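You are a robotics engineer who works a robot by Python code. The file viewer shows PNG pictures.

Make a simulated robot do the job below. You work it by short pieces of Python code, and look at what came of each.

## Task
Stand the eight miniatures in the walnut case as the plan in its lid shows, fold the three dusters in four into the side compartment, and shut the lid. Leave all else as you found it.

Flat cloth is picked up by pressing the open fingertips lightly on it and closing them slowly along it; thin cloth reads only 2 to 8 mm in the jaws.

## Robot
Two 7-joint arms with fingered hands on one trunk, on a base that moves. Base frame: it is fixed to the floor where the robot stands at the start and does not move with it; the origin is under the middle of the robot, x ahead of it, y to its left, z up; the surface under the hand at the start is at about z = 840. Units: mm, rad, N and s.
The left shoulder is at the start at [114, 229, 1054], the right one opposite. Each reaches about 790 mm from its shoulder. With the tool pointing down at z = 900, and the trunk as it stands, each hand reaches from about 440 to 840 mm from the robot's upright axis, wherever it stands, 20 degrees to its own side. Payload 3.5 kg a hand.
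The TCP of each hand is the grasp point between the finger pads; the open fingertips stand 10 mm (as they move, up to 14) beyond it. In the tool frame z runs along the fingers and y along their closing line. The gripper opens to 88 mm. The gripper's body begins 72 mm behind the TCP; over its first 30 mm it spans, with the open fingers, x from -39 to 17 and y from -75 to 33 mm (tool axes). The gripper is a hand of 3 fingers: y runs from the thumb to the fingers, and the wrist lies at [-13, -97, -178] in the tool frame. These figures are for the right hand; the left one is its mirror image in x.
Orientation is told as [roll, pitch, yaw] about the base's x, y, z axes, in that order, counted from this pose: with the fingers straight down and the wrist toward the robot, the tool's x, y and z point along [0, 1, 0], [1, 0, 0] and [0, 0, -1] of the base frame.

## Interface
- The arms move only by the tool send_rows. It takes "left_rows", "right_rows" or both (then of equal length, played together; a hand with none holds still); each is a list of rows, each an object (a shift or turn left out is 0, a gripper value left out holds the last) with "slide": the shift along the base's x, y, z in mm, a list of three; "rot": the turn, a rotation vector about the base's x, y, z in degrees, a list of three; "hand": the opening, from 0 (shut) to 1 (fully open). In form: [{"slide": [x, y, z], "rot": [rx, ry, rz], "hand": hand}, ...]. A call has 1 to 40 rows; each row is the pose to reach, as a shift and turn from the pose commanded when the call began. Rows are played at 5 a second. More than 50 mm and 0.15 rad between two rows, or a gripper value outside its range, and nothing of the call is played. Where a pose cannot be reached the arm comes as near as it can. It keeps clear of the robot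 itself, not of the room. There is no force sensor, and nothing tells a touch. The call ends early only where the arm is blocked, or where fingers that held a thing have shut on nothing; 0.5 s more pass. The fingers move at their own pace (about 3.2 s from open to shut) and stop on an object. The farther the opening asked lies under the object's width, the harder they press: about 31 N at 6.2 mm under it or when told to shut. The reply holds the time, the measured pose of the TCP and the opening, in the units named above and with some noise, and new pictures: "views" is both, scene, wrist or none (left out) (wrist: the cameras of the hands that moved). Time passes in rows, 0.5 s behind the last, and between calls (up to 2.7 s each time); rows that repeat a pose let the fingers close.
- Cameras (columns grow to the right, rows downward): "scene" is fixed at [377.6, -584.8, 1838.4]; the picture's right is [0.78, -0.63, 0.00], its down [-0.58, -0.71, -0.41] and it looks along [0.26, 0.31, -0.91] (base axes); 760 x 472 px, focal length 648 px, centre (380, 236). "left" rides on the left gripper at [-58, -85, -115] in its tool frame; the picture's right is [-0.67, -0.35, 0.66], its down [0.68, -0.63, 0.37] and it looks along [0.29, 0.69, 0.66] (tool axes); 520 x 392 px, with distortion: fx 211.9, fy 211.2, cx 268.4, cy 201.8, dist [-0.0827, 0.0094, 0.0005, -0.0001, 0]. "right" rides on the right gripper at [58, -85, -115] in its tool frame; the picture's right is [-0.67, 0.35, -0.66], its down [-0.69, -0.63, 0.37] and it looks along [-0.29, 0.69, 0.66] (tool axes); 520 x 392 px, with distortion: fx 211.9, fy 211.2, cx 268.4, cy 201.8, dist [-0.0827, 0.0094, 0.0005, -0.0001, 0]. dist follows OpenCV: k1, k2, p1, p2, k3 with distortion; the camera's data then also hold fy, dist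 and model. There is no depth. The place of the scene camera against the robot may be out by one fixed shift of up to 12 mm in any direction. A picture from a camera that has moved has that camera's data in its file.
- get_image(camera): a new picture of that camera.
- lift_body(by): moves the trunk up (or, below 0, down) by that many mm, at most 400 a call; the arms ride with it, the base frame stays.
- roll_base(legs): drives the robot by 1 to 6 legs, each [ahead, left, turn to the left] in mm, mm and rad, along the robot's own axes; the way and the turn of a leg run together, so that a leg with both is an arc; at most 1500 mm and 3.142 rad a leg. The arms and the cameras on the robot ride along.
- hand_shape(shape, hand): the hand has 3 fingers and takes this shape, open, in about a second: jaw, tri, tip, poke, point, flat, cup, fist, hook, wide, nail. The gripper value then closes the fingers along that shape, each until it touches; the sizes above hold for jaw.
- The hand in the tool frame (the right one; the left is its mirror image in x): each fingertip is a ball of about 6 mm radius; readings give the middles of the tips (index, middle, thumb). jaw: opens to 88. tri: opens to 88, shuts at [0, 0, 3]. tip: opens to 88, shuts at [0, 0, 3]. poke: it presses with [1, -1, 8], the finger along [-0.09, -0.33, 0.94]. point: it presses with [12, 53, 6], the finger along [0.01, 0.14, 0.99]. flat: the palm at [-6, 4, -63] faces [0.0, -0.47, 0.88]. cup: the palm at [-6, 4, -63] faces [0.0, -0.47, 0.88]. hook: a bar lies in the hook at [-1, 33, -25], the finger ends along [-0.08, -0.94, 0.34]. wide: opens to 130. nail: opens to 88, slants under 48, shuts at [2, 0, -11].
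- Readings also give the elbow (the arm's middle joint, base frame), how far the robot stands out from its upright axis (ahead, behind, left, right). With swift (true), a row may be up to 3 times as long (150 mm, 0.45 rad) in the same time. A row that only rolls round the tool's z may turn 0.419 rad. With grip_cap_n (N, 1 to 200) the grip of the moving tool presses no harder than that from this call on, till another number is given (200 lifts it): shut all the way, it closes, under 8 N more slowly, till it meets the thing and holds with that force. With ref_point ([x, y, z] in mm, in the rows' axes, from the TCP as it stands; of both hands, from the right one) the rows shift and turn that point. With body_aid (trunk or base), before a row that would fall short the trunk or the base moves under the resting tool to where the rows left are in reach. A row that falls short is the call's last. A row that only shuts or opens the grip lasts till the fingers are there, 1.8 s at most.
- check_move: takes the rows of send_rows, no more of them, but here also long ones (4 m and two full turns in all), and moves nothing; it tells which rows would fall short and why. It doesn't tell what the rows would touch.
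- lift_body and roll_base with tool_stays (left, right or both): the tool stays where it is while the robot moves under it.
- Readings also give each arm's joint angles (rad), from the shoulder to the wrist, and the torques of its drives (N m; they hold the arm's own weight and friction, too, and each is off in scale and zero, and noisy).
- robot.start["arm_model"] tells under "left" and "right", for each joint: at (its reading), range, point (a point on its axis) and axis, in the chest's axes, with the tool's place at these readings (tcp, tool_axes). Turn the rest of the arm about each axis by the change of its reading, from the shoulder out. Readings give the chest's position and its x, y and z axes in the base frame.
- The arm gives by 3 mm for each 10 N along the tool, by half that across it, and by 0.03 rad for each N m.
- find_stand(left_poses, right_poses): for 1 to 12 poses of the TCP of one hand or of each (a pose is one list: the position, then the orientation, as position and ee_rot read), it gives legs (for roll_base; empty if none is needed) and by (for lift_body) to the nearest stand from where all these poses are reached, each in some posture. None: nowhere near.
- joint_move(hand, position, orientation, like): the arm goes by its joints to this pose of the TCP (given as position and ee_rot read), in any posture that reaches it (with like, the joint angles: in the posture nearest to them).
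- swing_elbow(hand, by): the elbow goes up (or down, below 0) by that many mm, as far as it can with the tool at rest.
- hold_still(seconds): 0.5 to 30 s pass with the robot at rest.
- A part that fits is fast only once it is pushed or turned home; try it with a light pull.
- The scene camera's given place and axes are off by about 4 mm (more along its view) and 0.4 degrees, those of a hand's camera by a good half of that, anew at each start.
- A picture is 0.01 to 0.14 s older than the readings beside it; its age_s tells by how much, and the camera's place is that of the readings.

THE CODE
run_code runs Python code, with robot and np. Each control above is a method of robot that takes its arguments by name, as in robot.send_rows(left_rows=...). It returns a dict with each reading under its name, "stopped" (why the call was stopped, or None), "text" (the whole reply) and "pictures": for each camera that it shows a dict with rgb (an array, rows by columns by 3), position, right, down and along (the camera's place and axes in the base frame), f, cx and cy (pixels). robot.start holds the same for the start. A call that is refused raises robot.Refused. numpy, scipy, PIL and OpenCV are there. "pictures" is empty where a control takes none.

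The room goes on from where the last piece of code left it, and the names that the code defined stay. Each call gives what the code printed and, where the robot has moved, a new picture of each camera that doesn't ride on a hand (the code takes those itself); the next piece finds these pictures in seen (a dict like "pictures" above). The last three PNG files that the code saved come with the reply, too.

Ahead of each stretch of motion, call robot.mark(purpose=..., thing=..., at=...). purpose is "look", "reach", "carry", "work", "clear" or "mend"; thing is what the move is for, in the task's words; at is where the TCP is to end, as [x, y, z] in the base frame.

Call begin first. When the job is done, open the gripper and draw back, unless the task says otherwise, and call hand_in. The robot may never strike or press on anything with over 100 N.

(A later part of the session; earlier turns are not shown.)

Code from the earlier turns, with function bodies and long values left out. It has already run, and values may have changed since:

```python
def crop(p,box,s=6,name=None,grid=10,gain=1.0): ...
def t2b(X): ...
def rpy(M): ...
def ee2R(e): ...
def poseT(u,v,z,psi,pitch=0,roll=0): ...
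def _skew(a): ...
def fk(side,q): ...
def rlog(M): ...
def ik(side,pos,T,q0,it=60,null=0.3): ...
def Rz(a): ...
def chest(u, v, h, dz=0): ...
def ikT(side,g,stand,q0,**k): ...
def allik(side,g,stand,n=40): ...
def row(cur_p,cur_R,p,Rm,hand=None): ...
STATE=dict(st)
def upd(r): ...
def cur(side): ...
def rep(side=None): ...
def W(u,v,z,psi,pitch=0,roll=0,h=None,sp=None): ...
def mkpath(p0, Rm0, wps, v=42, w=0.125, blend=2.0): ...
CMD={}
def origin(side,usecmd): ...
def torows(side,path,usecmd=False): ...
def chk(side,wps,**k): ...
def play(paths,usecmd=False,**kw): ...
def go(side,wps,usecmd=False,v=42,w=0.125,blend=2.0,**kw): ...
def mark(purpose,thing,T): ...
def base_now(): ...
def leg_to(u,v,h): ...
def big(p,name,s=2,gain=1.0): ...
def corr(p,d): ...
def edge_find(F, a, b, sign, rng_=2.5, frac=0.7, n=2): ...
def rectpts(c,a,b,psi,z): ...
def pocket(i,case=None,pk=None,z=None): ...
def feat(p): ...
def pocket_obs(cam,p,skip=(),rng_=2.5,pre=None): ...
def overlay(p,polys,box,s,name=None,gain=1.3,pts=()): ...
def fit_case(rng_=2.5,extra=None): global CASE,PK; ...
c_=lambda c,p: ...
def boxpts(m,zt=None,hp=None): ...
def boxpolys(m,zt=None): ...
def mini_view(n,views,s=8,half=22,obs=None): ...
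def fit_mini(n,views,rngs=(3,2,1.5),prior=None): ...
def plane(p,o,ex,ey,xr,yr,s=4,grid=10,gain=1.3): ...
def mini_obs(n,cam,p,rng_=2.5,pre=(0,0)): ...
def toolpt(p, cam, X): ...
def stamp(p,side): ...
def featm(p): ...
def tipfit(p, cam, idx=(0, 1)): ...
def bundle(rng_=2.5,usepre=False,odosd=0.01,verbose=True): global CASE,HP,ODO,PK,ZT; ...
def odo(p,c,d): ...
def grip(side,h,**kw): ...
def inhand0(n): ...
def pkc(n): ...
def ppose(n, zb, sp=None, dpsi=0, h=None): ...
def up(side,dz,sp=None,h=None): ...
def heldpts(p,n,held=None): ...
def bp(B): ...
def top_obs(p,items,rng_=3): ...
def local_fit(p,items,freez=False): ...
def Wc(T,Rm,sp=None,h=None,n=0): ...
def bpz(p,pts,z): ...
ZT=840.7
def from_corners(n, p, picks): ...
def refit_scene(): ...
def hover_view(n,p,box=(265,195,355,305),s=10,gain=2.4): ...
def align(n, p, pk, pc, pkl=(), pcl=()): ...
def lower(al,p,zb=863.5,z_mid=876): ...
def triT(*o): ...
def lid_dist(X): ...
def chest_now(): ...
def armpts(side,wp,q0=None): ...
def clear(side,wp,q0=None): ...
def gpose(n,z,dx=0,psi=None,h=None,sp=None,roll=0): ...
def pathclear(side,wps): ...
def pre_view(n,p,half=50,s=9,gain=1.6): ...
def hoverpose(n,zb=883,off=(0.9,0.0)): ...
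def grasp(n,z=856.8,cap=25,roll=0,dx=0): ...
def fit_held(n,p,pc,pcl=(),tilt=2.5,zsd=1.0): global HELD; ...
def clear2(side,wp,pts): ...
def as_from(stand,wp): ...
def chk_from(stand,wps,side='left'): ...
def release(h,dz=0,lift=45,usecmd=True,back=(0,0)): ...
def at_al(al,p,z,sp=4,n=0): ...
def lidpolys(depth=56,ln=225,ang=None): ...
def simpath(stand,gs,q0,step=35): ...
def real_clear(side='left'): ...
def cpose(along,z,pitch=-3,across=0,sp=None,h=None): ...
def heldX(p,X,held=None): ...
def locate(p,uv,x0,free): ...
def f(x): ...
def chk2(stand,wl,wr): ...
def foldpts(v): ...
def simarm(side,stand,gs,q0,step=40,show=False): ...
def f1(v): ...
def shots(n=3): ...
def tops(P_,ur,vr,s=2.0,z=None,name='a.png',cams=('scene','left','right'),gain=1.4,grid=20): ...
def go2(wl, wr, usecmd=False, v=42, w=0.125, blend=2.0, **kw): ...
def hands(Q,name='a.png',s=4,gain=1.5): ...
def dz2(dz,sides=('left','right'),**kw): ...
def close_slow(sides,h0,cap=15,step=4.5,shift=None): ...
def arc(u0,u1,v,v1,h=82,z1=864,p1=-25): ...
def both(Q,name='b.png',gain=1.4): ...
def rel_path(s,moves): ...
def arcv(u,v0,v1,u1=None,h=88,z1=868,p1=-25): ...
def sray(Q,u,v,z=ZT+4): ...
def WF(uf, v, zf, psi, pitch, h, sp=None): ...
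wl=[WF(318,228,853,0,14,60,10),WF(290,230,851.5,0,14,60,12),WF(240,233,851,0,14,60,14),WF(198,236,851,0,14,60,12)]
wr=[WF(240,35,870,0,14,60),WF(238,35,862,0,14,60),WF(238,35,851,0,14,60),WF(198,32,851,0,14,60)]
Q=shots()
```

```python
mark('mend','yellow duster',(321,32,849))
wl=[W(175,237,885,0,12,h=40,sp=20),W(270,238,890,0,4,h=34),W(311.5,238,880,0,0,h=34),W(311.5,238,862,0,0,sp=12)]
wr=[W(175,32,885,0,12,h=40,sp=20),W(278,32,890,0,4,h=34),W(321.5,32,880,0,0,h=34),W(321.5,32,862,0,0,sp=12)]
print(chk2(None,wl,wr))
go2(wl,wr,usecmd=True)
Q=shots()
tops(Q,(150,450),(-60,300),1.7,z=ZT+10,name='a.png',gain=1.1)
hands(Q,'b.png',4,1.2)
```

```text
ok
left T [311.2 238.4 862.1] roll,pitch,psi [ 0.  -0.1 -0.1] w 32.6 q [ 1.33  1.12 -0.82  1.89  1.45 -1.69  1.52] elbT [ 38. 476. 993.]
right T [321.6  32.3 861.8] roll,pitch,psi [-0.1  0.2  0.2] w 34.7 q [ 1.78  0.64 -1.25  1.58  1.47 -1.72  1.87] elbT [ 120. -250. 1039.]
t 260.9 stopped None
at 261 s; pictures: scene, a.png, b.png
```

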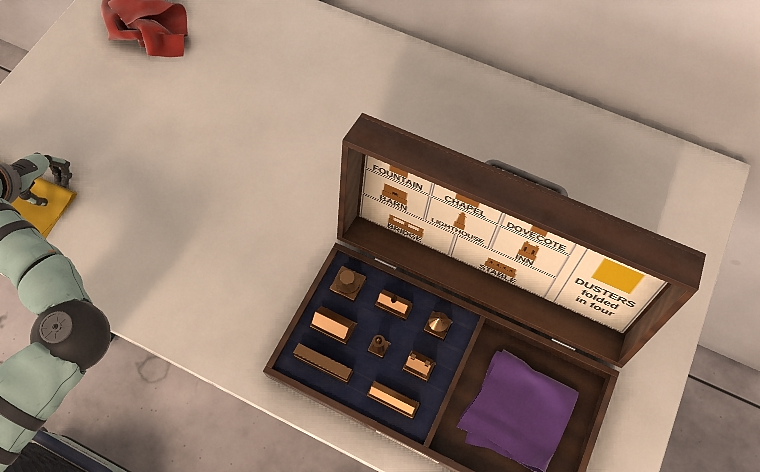

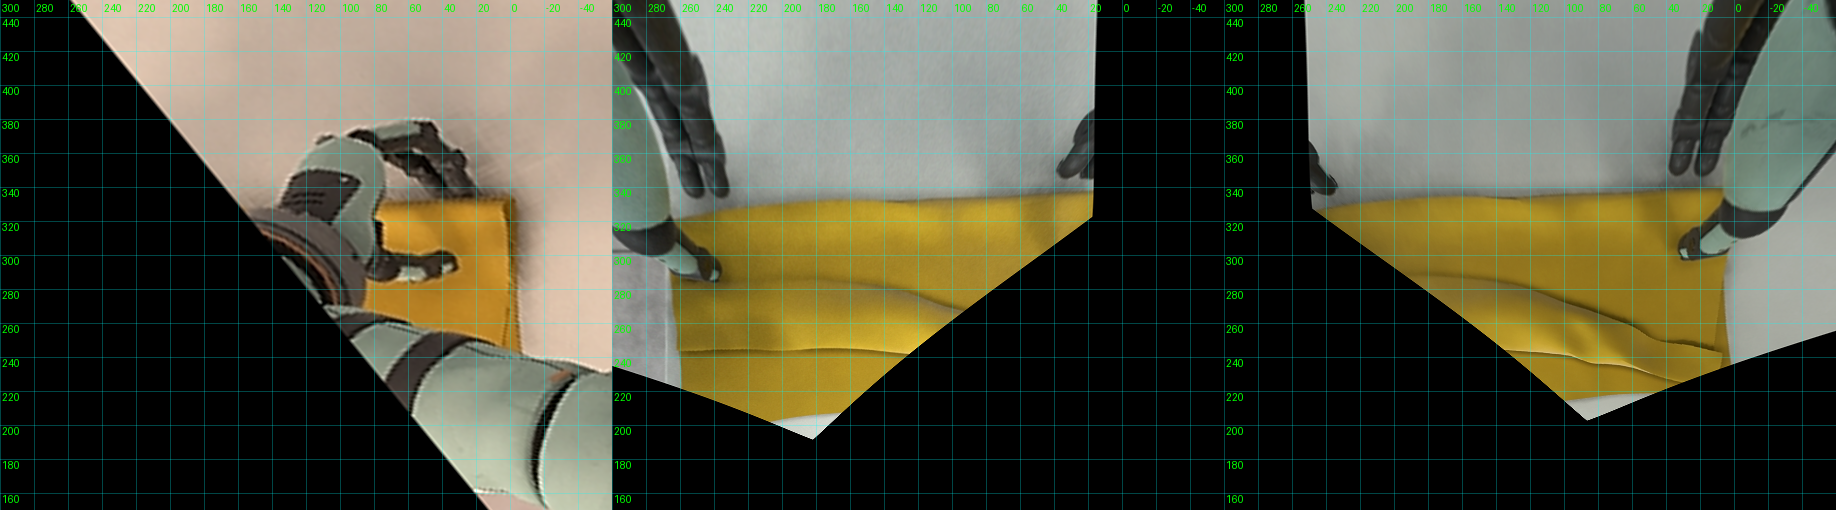

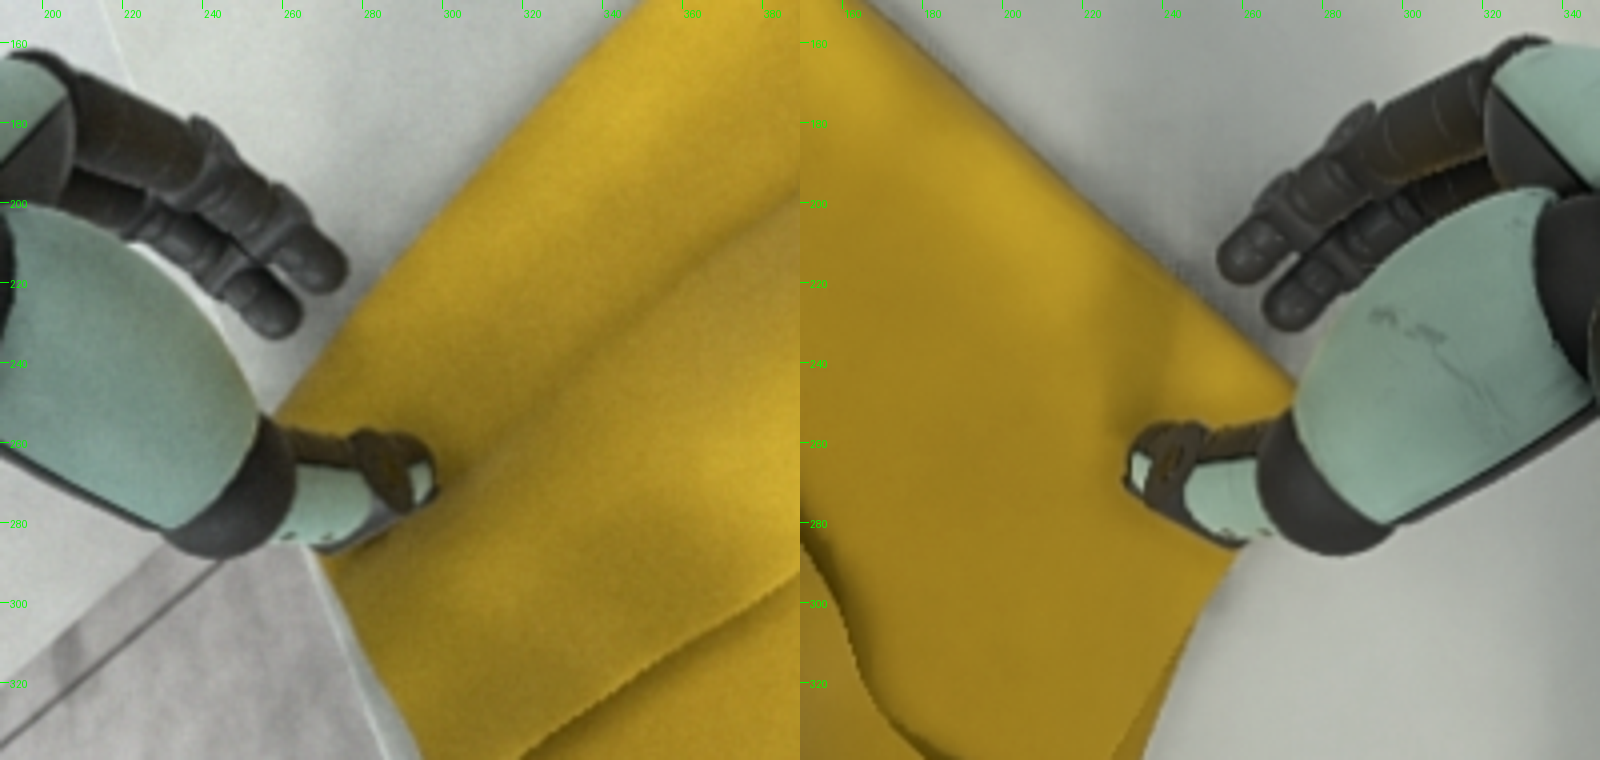

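```python
go2([W(316.5,238,857,0,0,sp=8),W(316.5,238,848.6,0,0,sp=7)],[W(323,32,857,0,0,sp=8),W(323,32,848.6,0,0,sp=7)],usecmd=True,blend=1)
close_slow(['left','right'],34,shift=t2b([-14,0,0]))
Q=shots()
hands(Q,'b.png',4,1.2)
```

```text
left T [315.6 238.7 850.5] roll,pitch,psi [ 0.   0.  -0.1] w 32.8 q [ 1.31  1.1  -0.83  1.87  1.41 -1.66  1.5 ] elbT [ 39. 474. 986.]
right T [322.6  32.3 850.7] roll,pitch,psi [0.  0.2 0.2] w 34.2 q [ 1.76  0.63 -1.26  1.57  1.44 -1.7   1.87] elbT [ 120. -250. 1032.]
t 262.1 stopped None
left T [302.1 239.  848.6] roll,pitch,psi [ 0.  -0.1 -0.1] w 12.4 q [ 1.29  1.13 -0.82  1.93  1.41 -1.67  1.55] elbT [ 32. 480. 987.]
right T [308.5  32.2 849. ] roll,pitch,psi [-0.1  0.1  0.2] w 14.6 q [ 1.76  0.65 -1.27  1.64  1.45 -1.73  1.93] elbT [ 118. -255. 1033.]
t 263.6 stopped None
left [[-4.9, 9.8, 2.4], [9.1, 8.9, 1.1], [-1.3, -2.9, -0.5]]
right [[4.6, 9.7, 2.3], [-9.3, 10.8, 1.2], [1.2, -2.8, 0.4]]
at 264 s; pictures: scene, b.png
```

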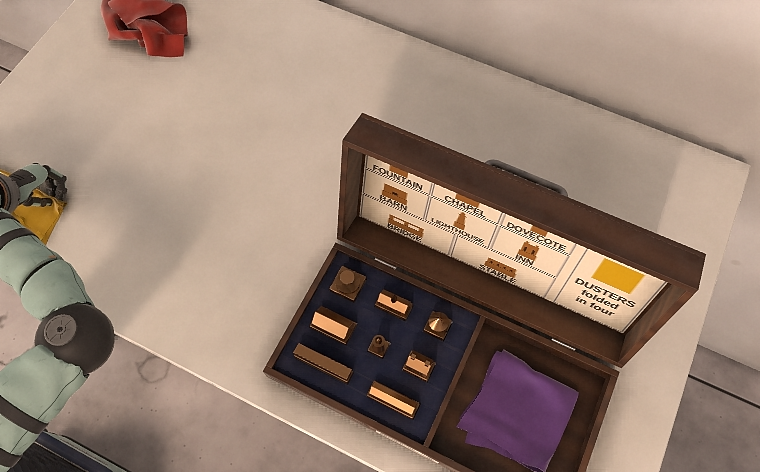

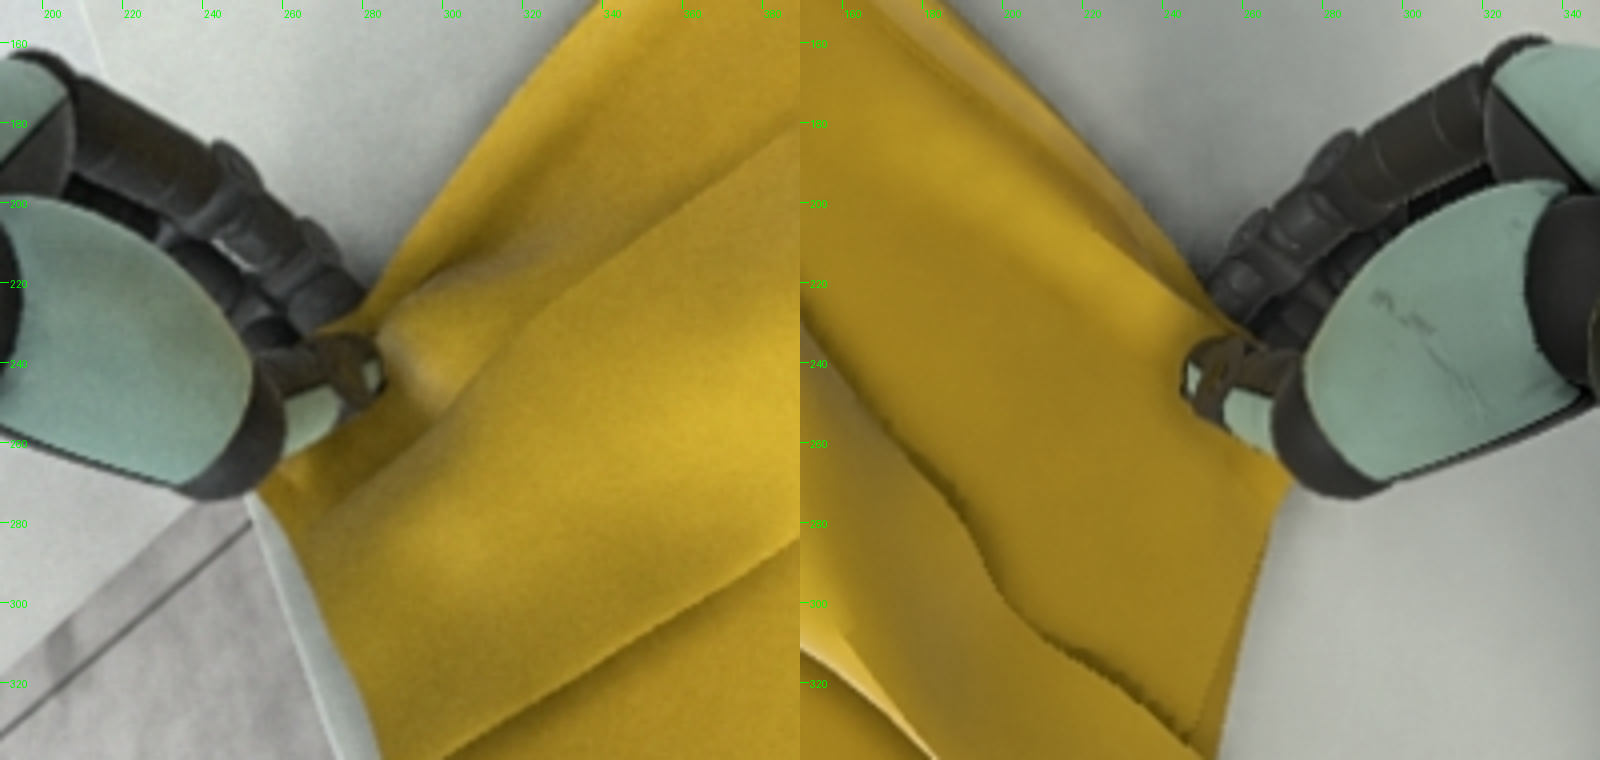

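```python
wl=[W(301,238,868,0,0,sp=12),W(285,236,930,0,0,sp=25),W(275,232,1005,0,0,sp=30)]
wr=[W(307,32,868,0,0,sp=12),W(287,30,930,0,0,sp=25),W(275,26,1005,0,0,sp=30)]
print(chk2(None,wl,wr))
go2(wl,wr,usecmd=True)
Q=shots()
both(Q,'b.png',1.2)
crop(Q['scene'],(0,120,160,320),5,'a.png',10,1.3)
```

```text
ok
left T [ 274.8  232.8 1004.6] roll,pitch,psi [-0.1  0.  -0.1] w 2.4 q [ 1.66  1.23 -0.79  1.93  1.9  -1.99  1.68] elbT [  39.  475. 1076.]
right T [ 275.4   26.6 1004.9] roll,pitch,psi [0.  0.2 0.2] w 4.8 q [ 2.07  0.76 -1.19  1.68  1.88 -1.96  1.99] elbT [ 102. -261. 1132.]
t 266.4 stopped None
at 267 s; pictures: scene, b.png, a.png
```

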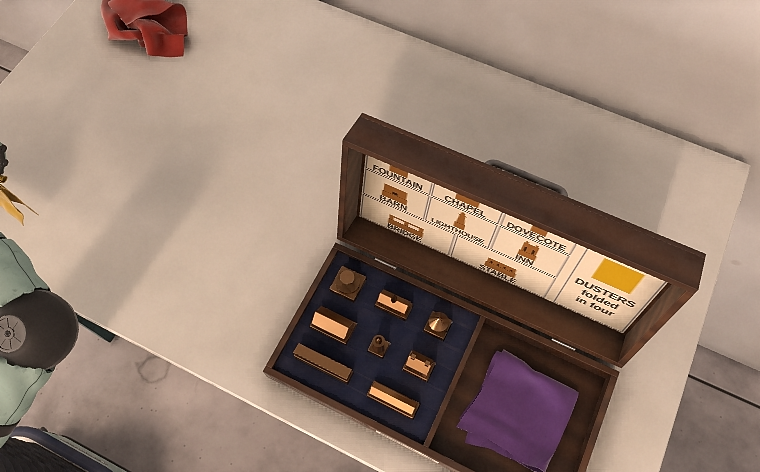

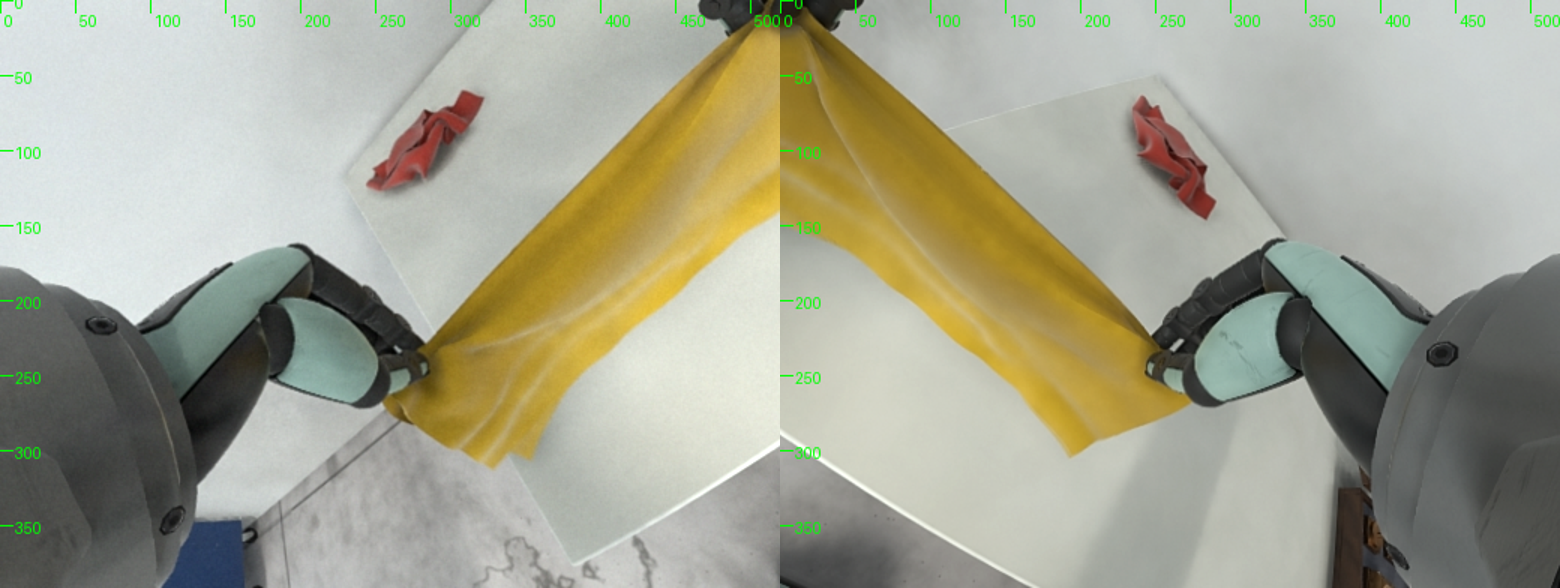

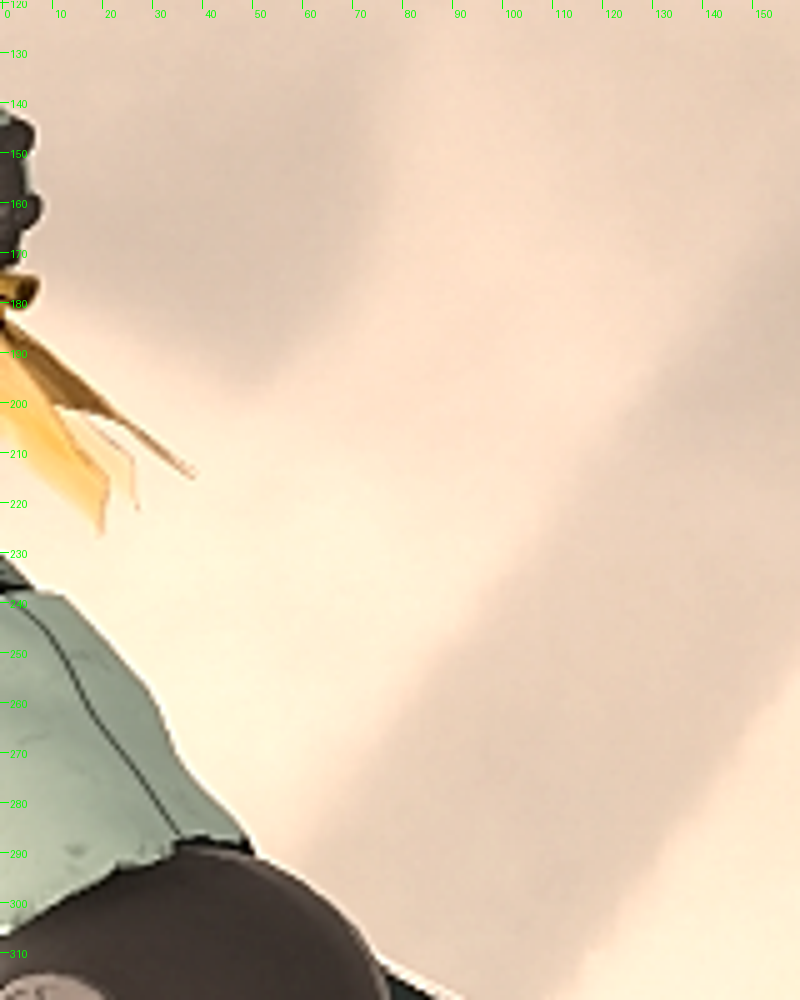

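```python
st=(-300,-280,0)
print(chk2(st,[W(275,-85,965,0,0),W(385,-85,864,0,0),W(330,40,1000,0,0)],[W(275,-291,965,0,0),W(385,-291,864,0,0),W(370,-291,900,0,0)]))
print(chk2(st,None,[W(370,-291,900,0,0),W(350,-230,910,45,0),W(345,-188,890,90,0),W(345,-188,849,90,0),W(345,-188,1000,80,0),W(300,-420,1090,60,0),W(260,-810,1080,0,0)]))
mark('carry','yellow duster',(385,-291,864))
r=upd(robot.roll_base(legs=[leg_to(*st)]));CMD.clear();print(base_now());rep()
Q=shots()
both(Q,'b.png',1.2)
```

```text
ok
ok
(np.float64(-299.2717570724697), np.float64(-280.94461272421063), np.float64(-0.8211810454792605))
left T [ 277.6  -85.4 1004.4] roll,pitch,psi [-0.1  0.  -0.7] w 2.4 q [ 1.66  1.23 -0.79  1.93  1.9  -1.99  1.68] elbT [  45.  158. 1077.]
right T [ 275.6 -291.6 1005.3] roll,pitch,psi [-0.1  0.1 -0.4] w 4.1 q [ 2.07  0.76 -1.19  1.68  1.88 -1.96  1.99] elbT [ 101. -579. 1133.]
t 270.0 stopped None
at 271 s; pictures: scene, b.png
```

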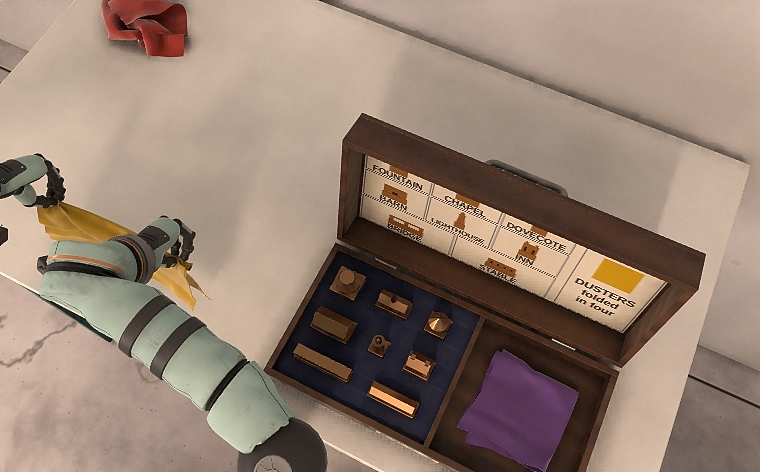

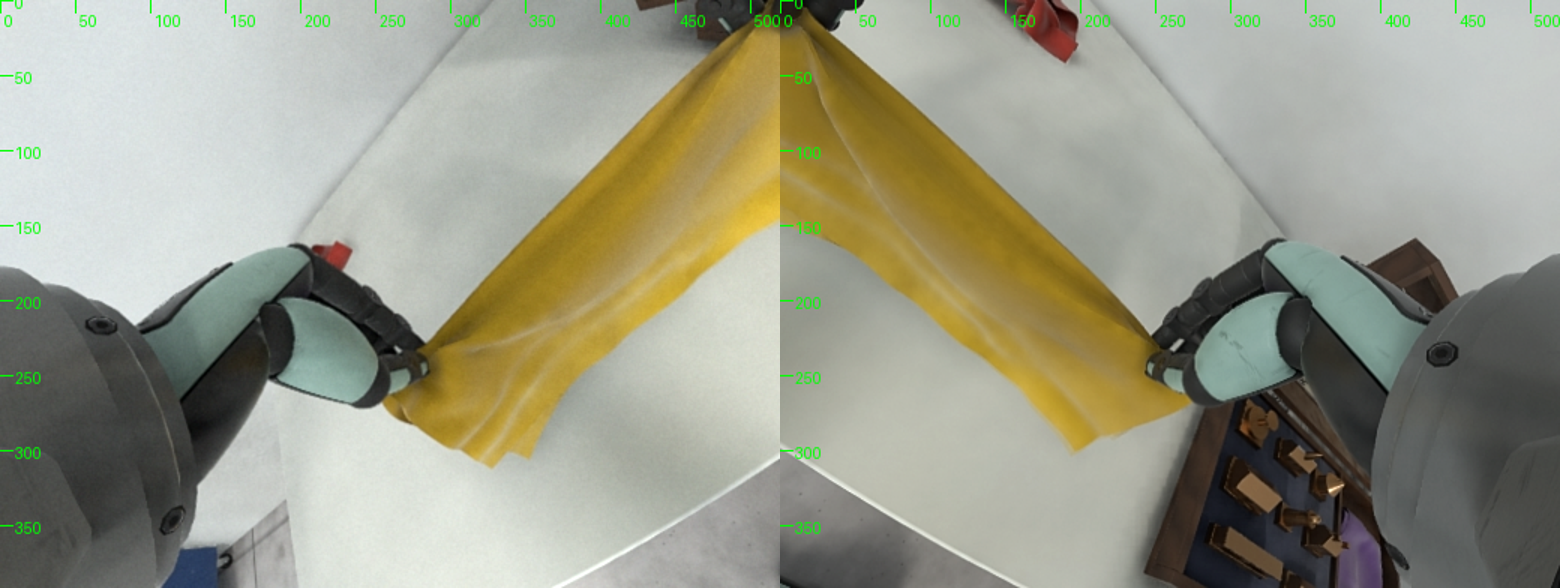

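```python
P_=[(277,962,20),(312,950,20),(350,922,22),(380,888,20),(402,857,14)]
wl=[W(u,-85.4,z,0,0,sp=s) for u,z,s in P_];wr=[W(u,-291.4,z,0,0,sp=s) for u,z,s in P_]
print(chk2(None,wl,wr))
go2(wl,wr)
Q=shots()
tops(Q,(220,480),(-360,-20),1.8,z=ZT+4,name='a.png',gain=1.1)
both(Q,'b.png',1.2)
```

```text
ok
left T [401.8 -86.7 856.6] roll,pitch,psi [-0.1  0.  -0.2] w 2.2 q [ 1.43  0.92 -0.83  1.46  1.37 -1.58  1.26] elbT [ 83. 106. 983.]
right T [ 402.3 -293.6  856.7] roll,pitch,psi [0.1 0.  0.1] w 4.1 q [ 1.78  0.51 -1.2   1.17  1.39 -1.52  1.52] elbT [ 122. -533. 1026.]
t 275.5 stopped None
at 276 s; pictures: scene, a.png, b.png
```

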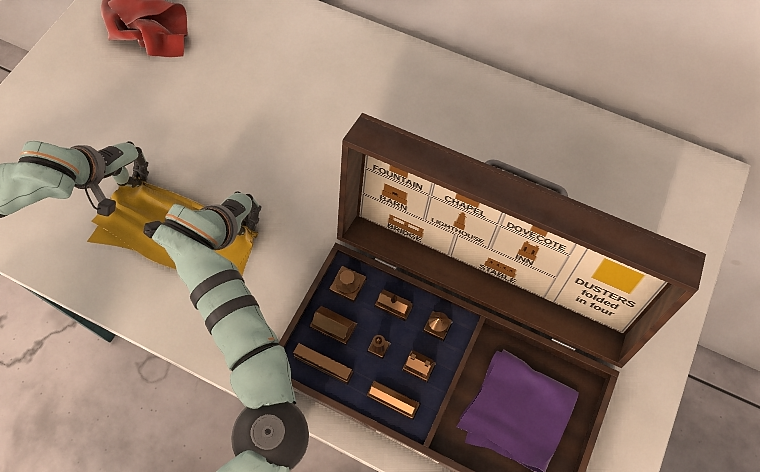

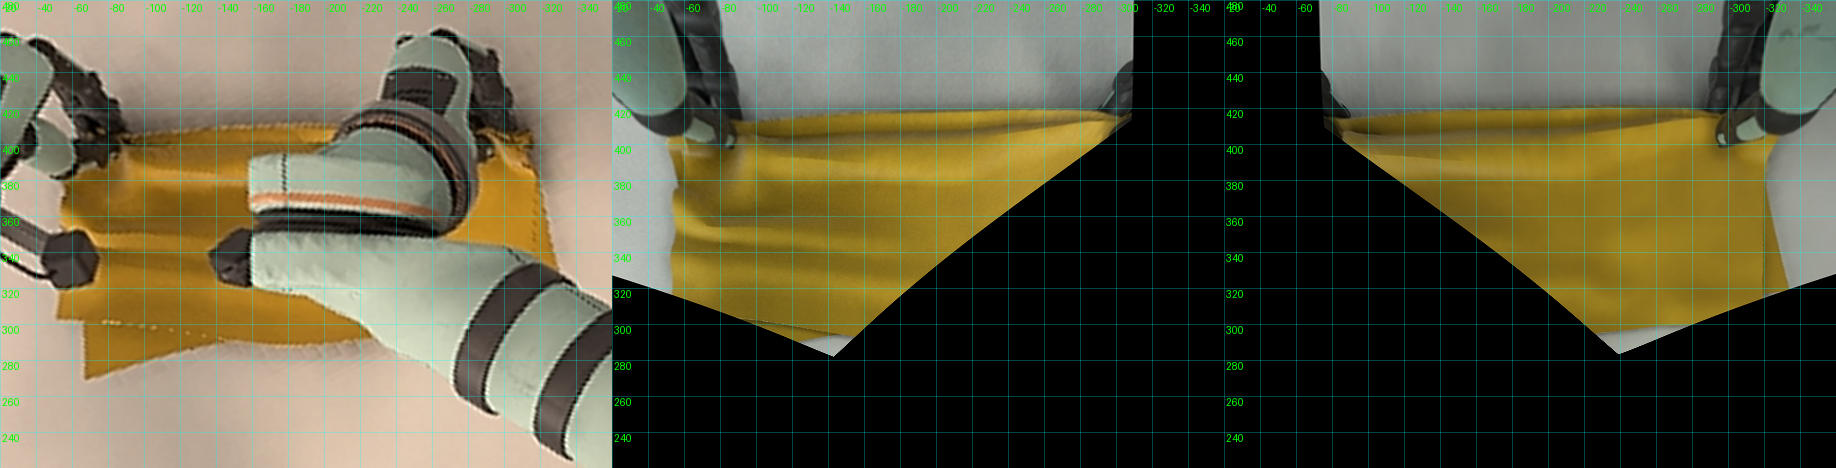

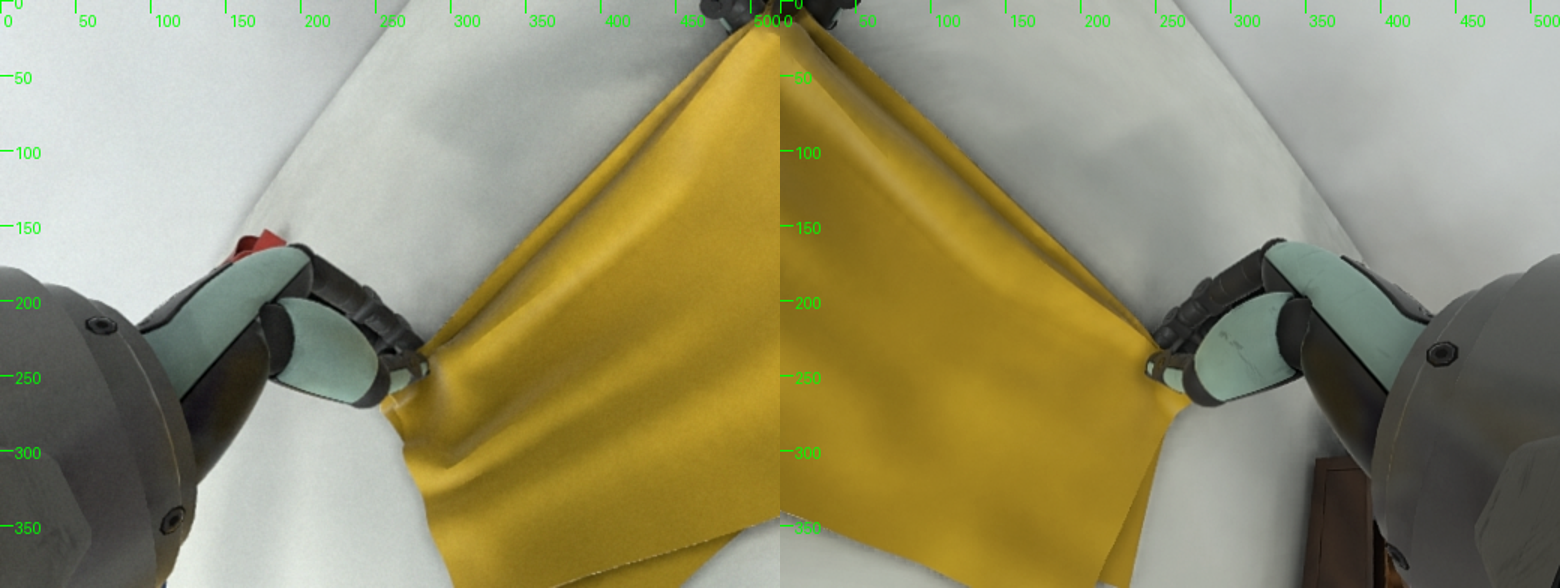

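```python
mark('clear','yellow duster',(380,-260,930))
paths={s:rel_path(s,[((6,0,0),4,28),((8,0,14),2,28),((5,0,36),2,36)]) for s in('left','right')}
paths['left']+=mkpath(*paths['left'][-1][:2],[W(385,-40,950,0,0,h=36)])
paths['right']+=mkpath(*paths['right'][-1][:2],[W(385,-310,950,15,0,h=36)])
play(paths,True);rep()
Q=shots()
tops(Q,(220,480),(-360,-20),1.8,z=ZT+5,name='a.png',gain=1.1)
both(Q,'b.png',1.2)
```

```text
left T [384.8 -41.2 950.3] roll,pitch,psi [-0.1  0.  -0.2] w 34.0 q [ 1.53  1.07 -0.74  1.51  1.61 -1.74  1.24] elbT [  68.  134. 1030.]
right T [ 385.2 -312.4  950.4] roll,pitch,psi [ 0.3 -0.2 14.9] w 36.9 q [ 1.84  0.66 -1.05  1.29  1.59 -1.58  1.22] elbT [ 117. -571. 1063.]
t 278.5 stopped None
at 279 s; pictures: scene, a.png, b.png
```

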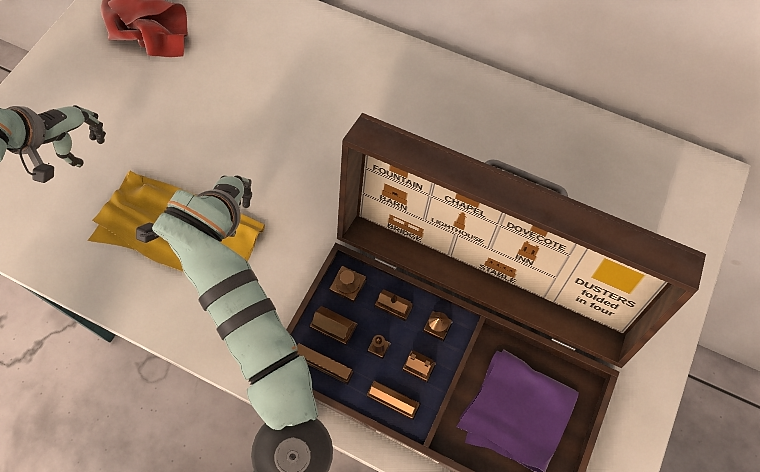

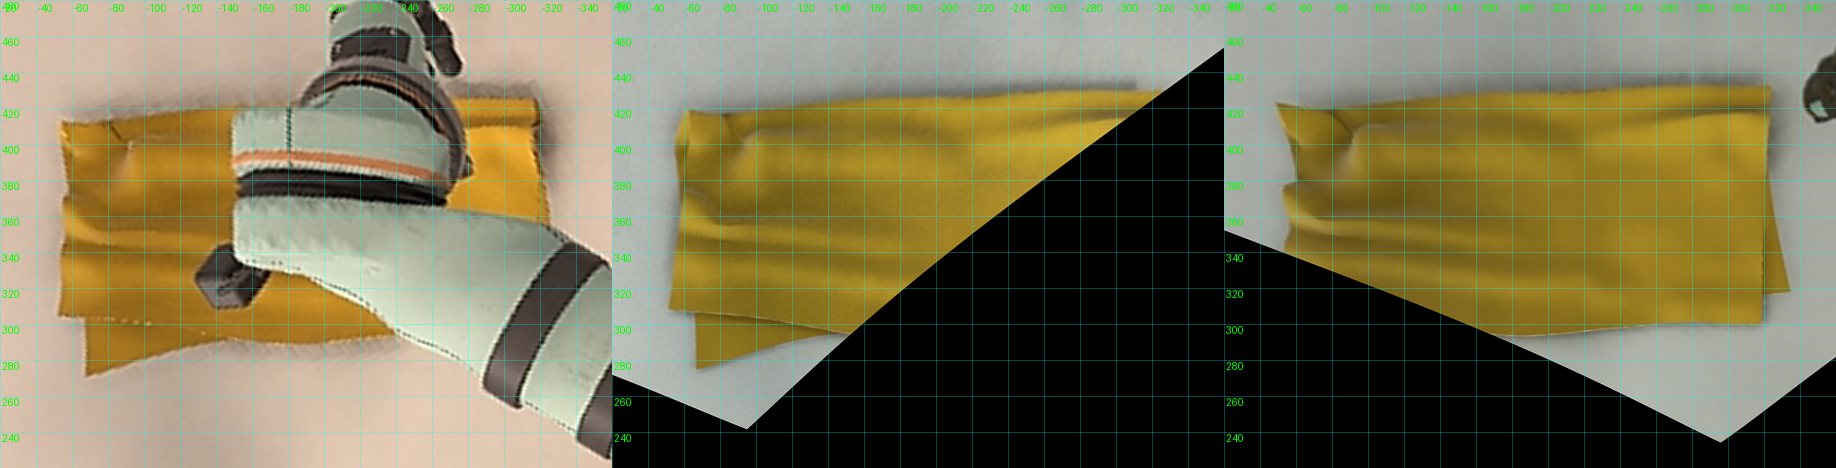

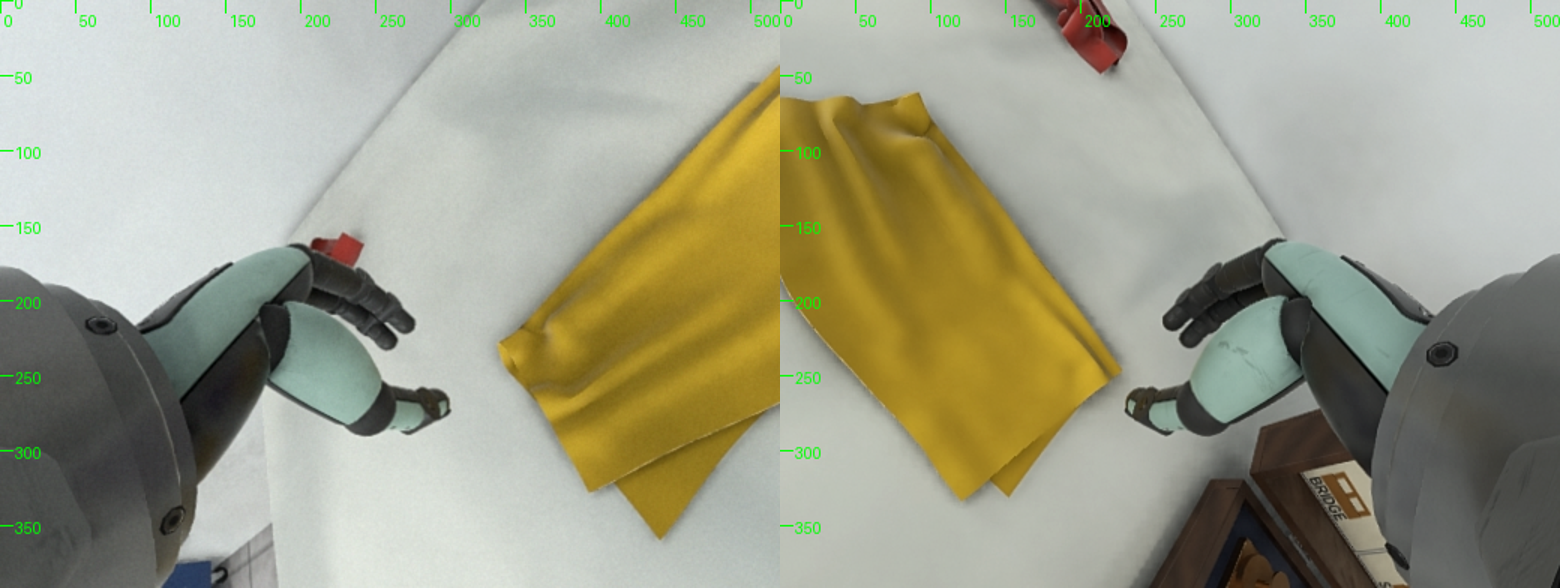

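```python
mark('reach','yellow duster',(362,-189,848))
wl=[W(380,20,975,0,0,h=36),W(375,70,1000,0,0,h=36)]
wr=[W(372,-245,925,55,0,h=40),W(362,-189,885,93,-1,h=40)]
print(chk2(None,wl,wr))
go2(wl,wr,usecmd=True)
QA=shots()
tops(QA,(220,480),(-360,-20),1.8,z=ZT+4,name='a.png',gain=1.1)
both(QA,'b.png',1.2)
```

```text
right hand would fall short: row 2 (row 2: the arm is stretched; short by 10.0 mm and 0.105 rad; the last pose is in reach with the trunk moved by -50.0 mm; with body_aid
!! time: 281.5
left_position: [312.2, 218.2, 999.0]
left_ee_rot: [0.0, 0.0, 0.433]
left_gripper_width: 34.0
left_shape: jaw
left_fingertips: [[-4.1, 23.5, 4.1], [8.9, 24.4, 4.0], [-0.1, -23.5, 2.4]]
left_joint angles: [1.513, 1.255, -0.632, 1.396, 1.766, -1.756, 0.976]
left_joint torques: [11.66, 7.63, 4.88, 1.16, -0.01, 0.21, 0.02]
left_elbow: [-43.0, 171.0, 1053.0]
right_position: [416.0, -25.2, 891.4]
right_ee_rot: [0.007, -0.014, 1.96]
right_gripper_width: 40.1
right_shape: jaw
right_fingertips: [[5.1, 26.5, 3.6], [-9.6, 26.4, 3.7], [0.2, -27.7, 1.9]]
right_joint angles: [1.96, 0.079, -0.6, 0
left T [375.2  65.8 999. ] roll,pitch,psi [ 0.   0.  -0.2] w 34.0 q [ 1.51  1.25 -0.63  1.4   1.77 -1.76  0.98] elbT [  33.  173. 1053.]
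right T [ 366.4 -198.6  891.4] roll,pitch,psi [ 0.4 -0.8 87.3] w 40.1 q [ 1.96  0.08 -0.6   0.16  1.99 -1.64 -0.62] elbT [ 100. -400. 1060.]
t 281.5 stopped None
at 282 s; pictures: scene, a.png, b.png
```

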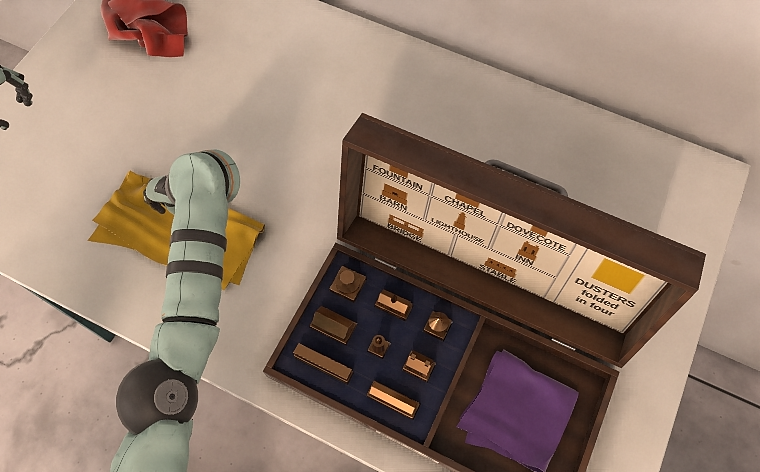

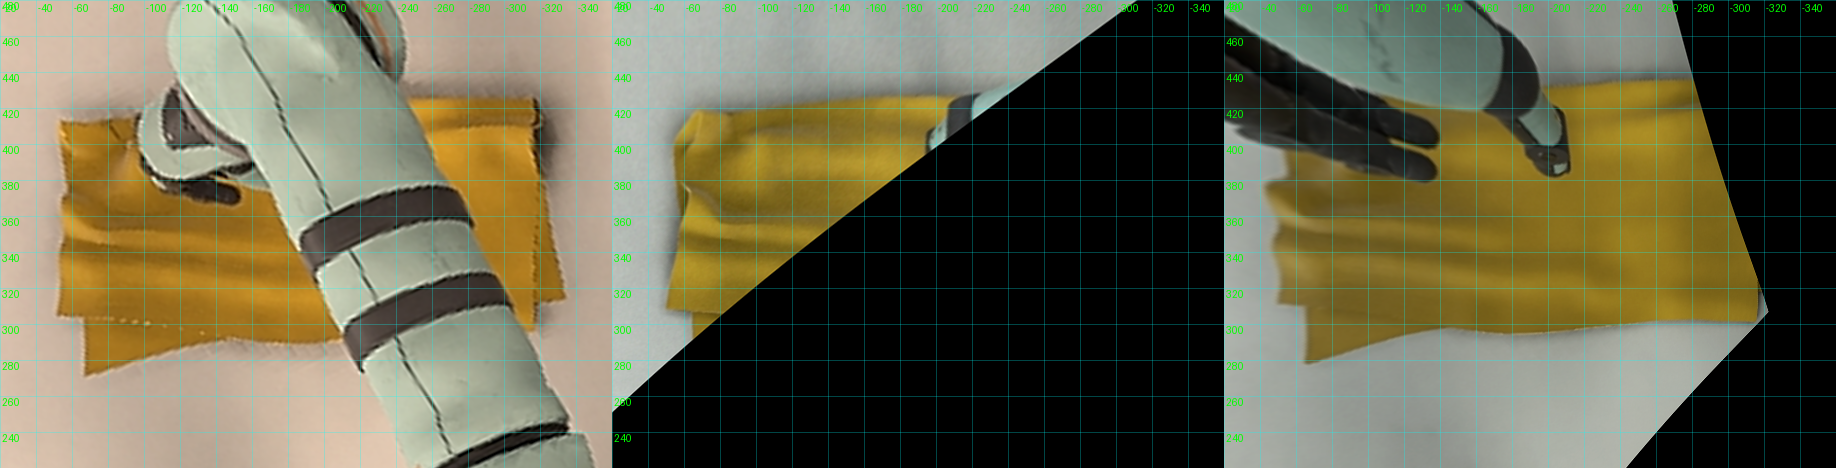

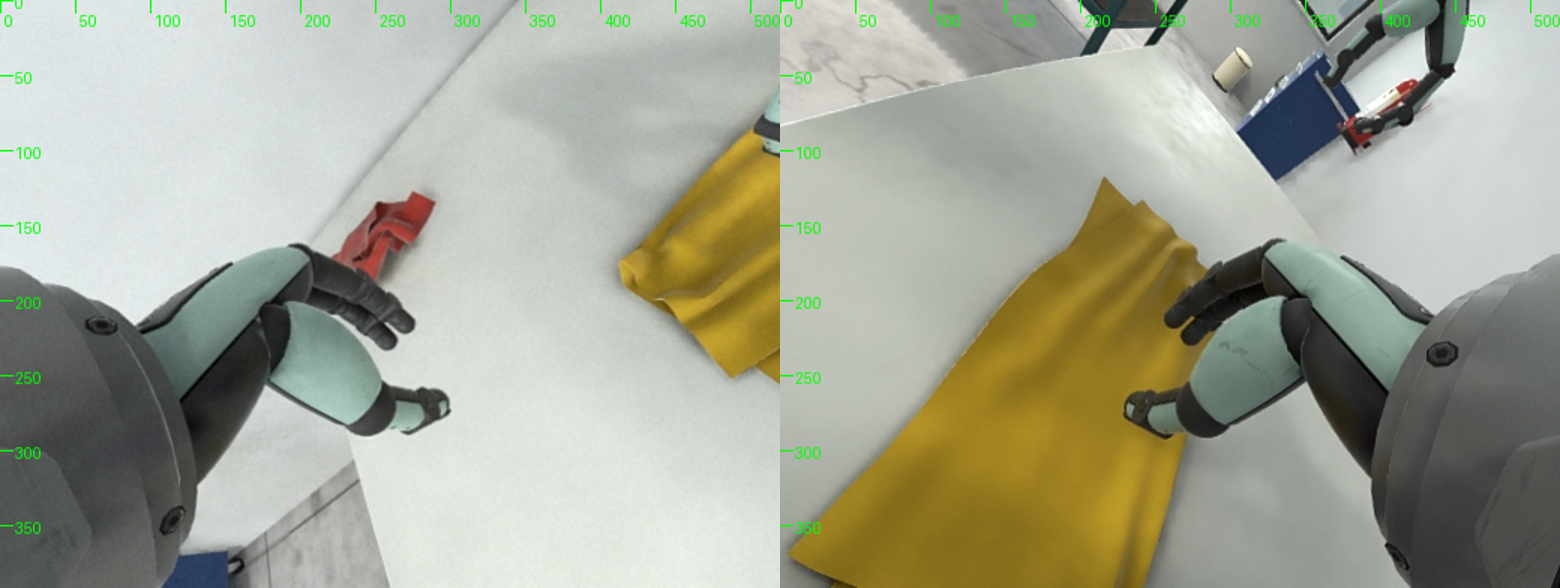

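```python
seq=[W(362,-189,880,93,-1),W(362,-189,848,93,-1),W(355,-200,930,90,0),W(340,-260,1020,80,0),W(300,-420,1085,60,0),W(270,-560,1085,38,0),W(260,-740,1080,10,0),W(258,-810,1050,0,0),W(260,-810,975,0,0),W(372,-810,875,0,0)]
for st in ((-250,-280,0),(-260,-280,0),(-240,-290,0)):
    print(st,chk2(st,None,seq))
```

```text
(-250, -280, 0) ok
(-260, -280, 0) ok
(-240, -290, 0) ok
at 282 s; pictures: scene
```

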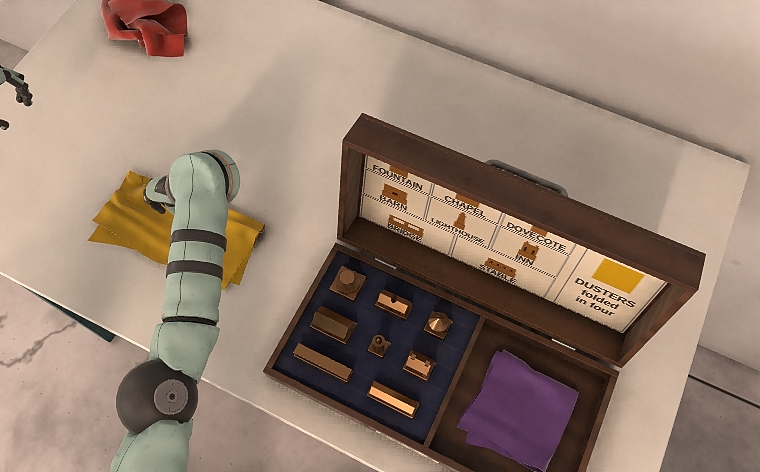

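```python
r=upd(robot.roll_base(legs=[leg_to(-245,-280,0)],tool_stays='right'));CMD.clear();print(base_now());rep()
def okgo(side,wps,**k):
    c=chk2(None,wps if side=='left' else None,wps if side=='right' else None)
    if c!='ok': print('NOT MOVED',c);return False
    go(side,wps,**k);return True
def okgo2(wl,wr,**k):
    c=chk2(None,wl,wr)
    if c!='ok': print('NOT MOVED',c);return False
    go2(wl,wr,**k);return True
okgo('right',[W(361,-189,872,93,-1,h=40),W(361,-189,848,93,-1,sp=8)])
print(STATE['right_fingertips'])
QA=shots()
tops(QA,(220,480),(-360,-20),1.8,z=ZT+4,name='a.png',gain=1.1)
```

```text
(np.float64(-293.0375308376126), np.float64(-279.8795196519303), np.float64(-0.7638852659661772))
left T [378.4  66.5 998.7] roll,pitch,psi [-0.1  0.  -0.2] w 34.0 q [ 1.51  1.25 -0.63  1.39  1.76 -1.75  0.97] elbT [  36.  173. 1053.]
right T [ 366.3 -199.1  890.8] roll,pitch,psi [ 0.4 -0.7 87.2] w 40.1 q [ 2.02  0.04 -0.68  0.    2.09 -1.63 -0.71] elbT [  94. -383. 1072.]
t 282.8 stopped None
NOT MOVED right hand would fall short: row 1, 2 (row 1: the arm is stretched; short by 11.0 mm and 0.052 rad; the last pose is in reach with the trunk moved by -50.0 mm; with body_
[[5.1, 26.5, 3.6], [-9.6, 26.4, 3.7], [0.2, -27.7, 1.9]]
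at 283 s; pictures: scene, a.png
```

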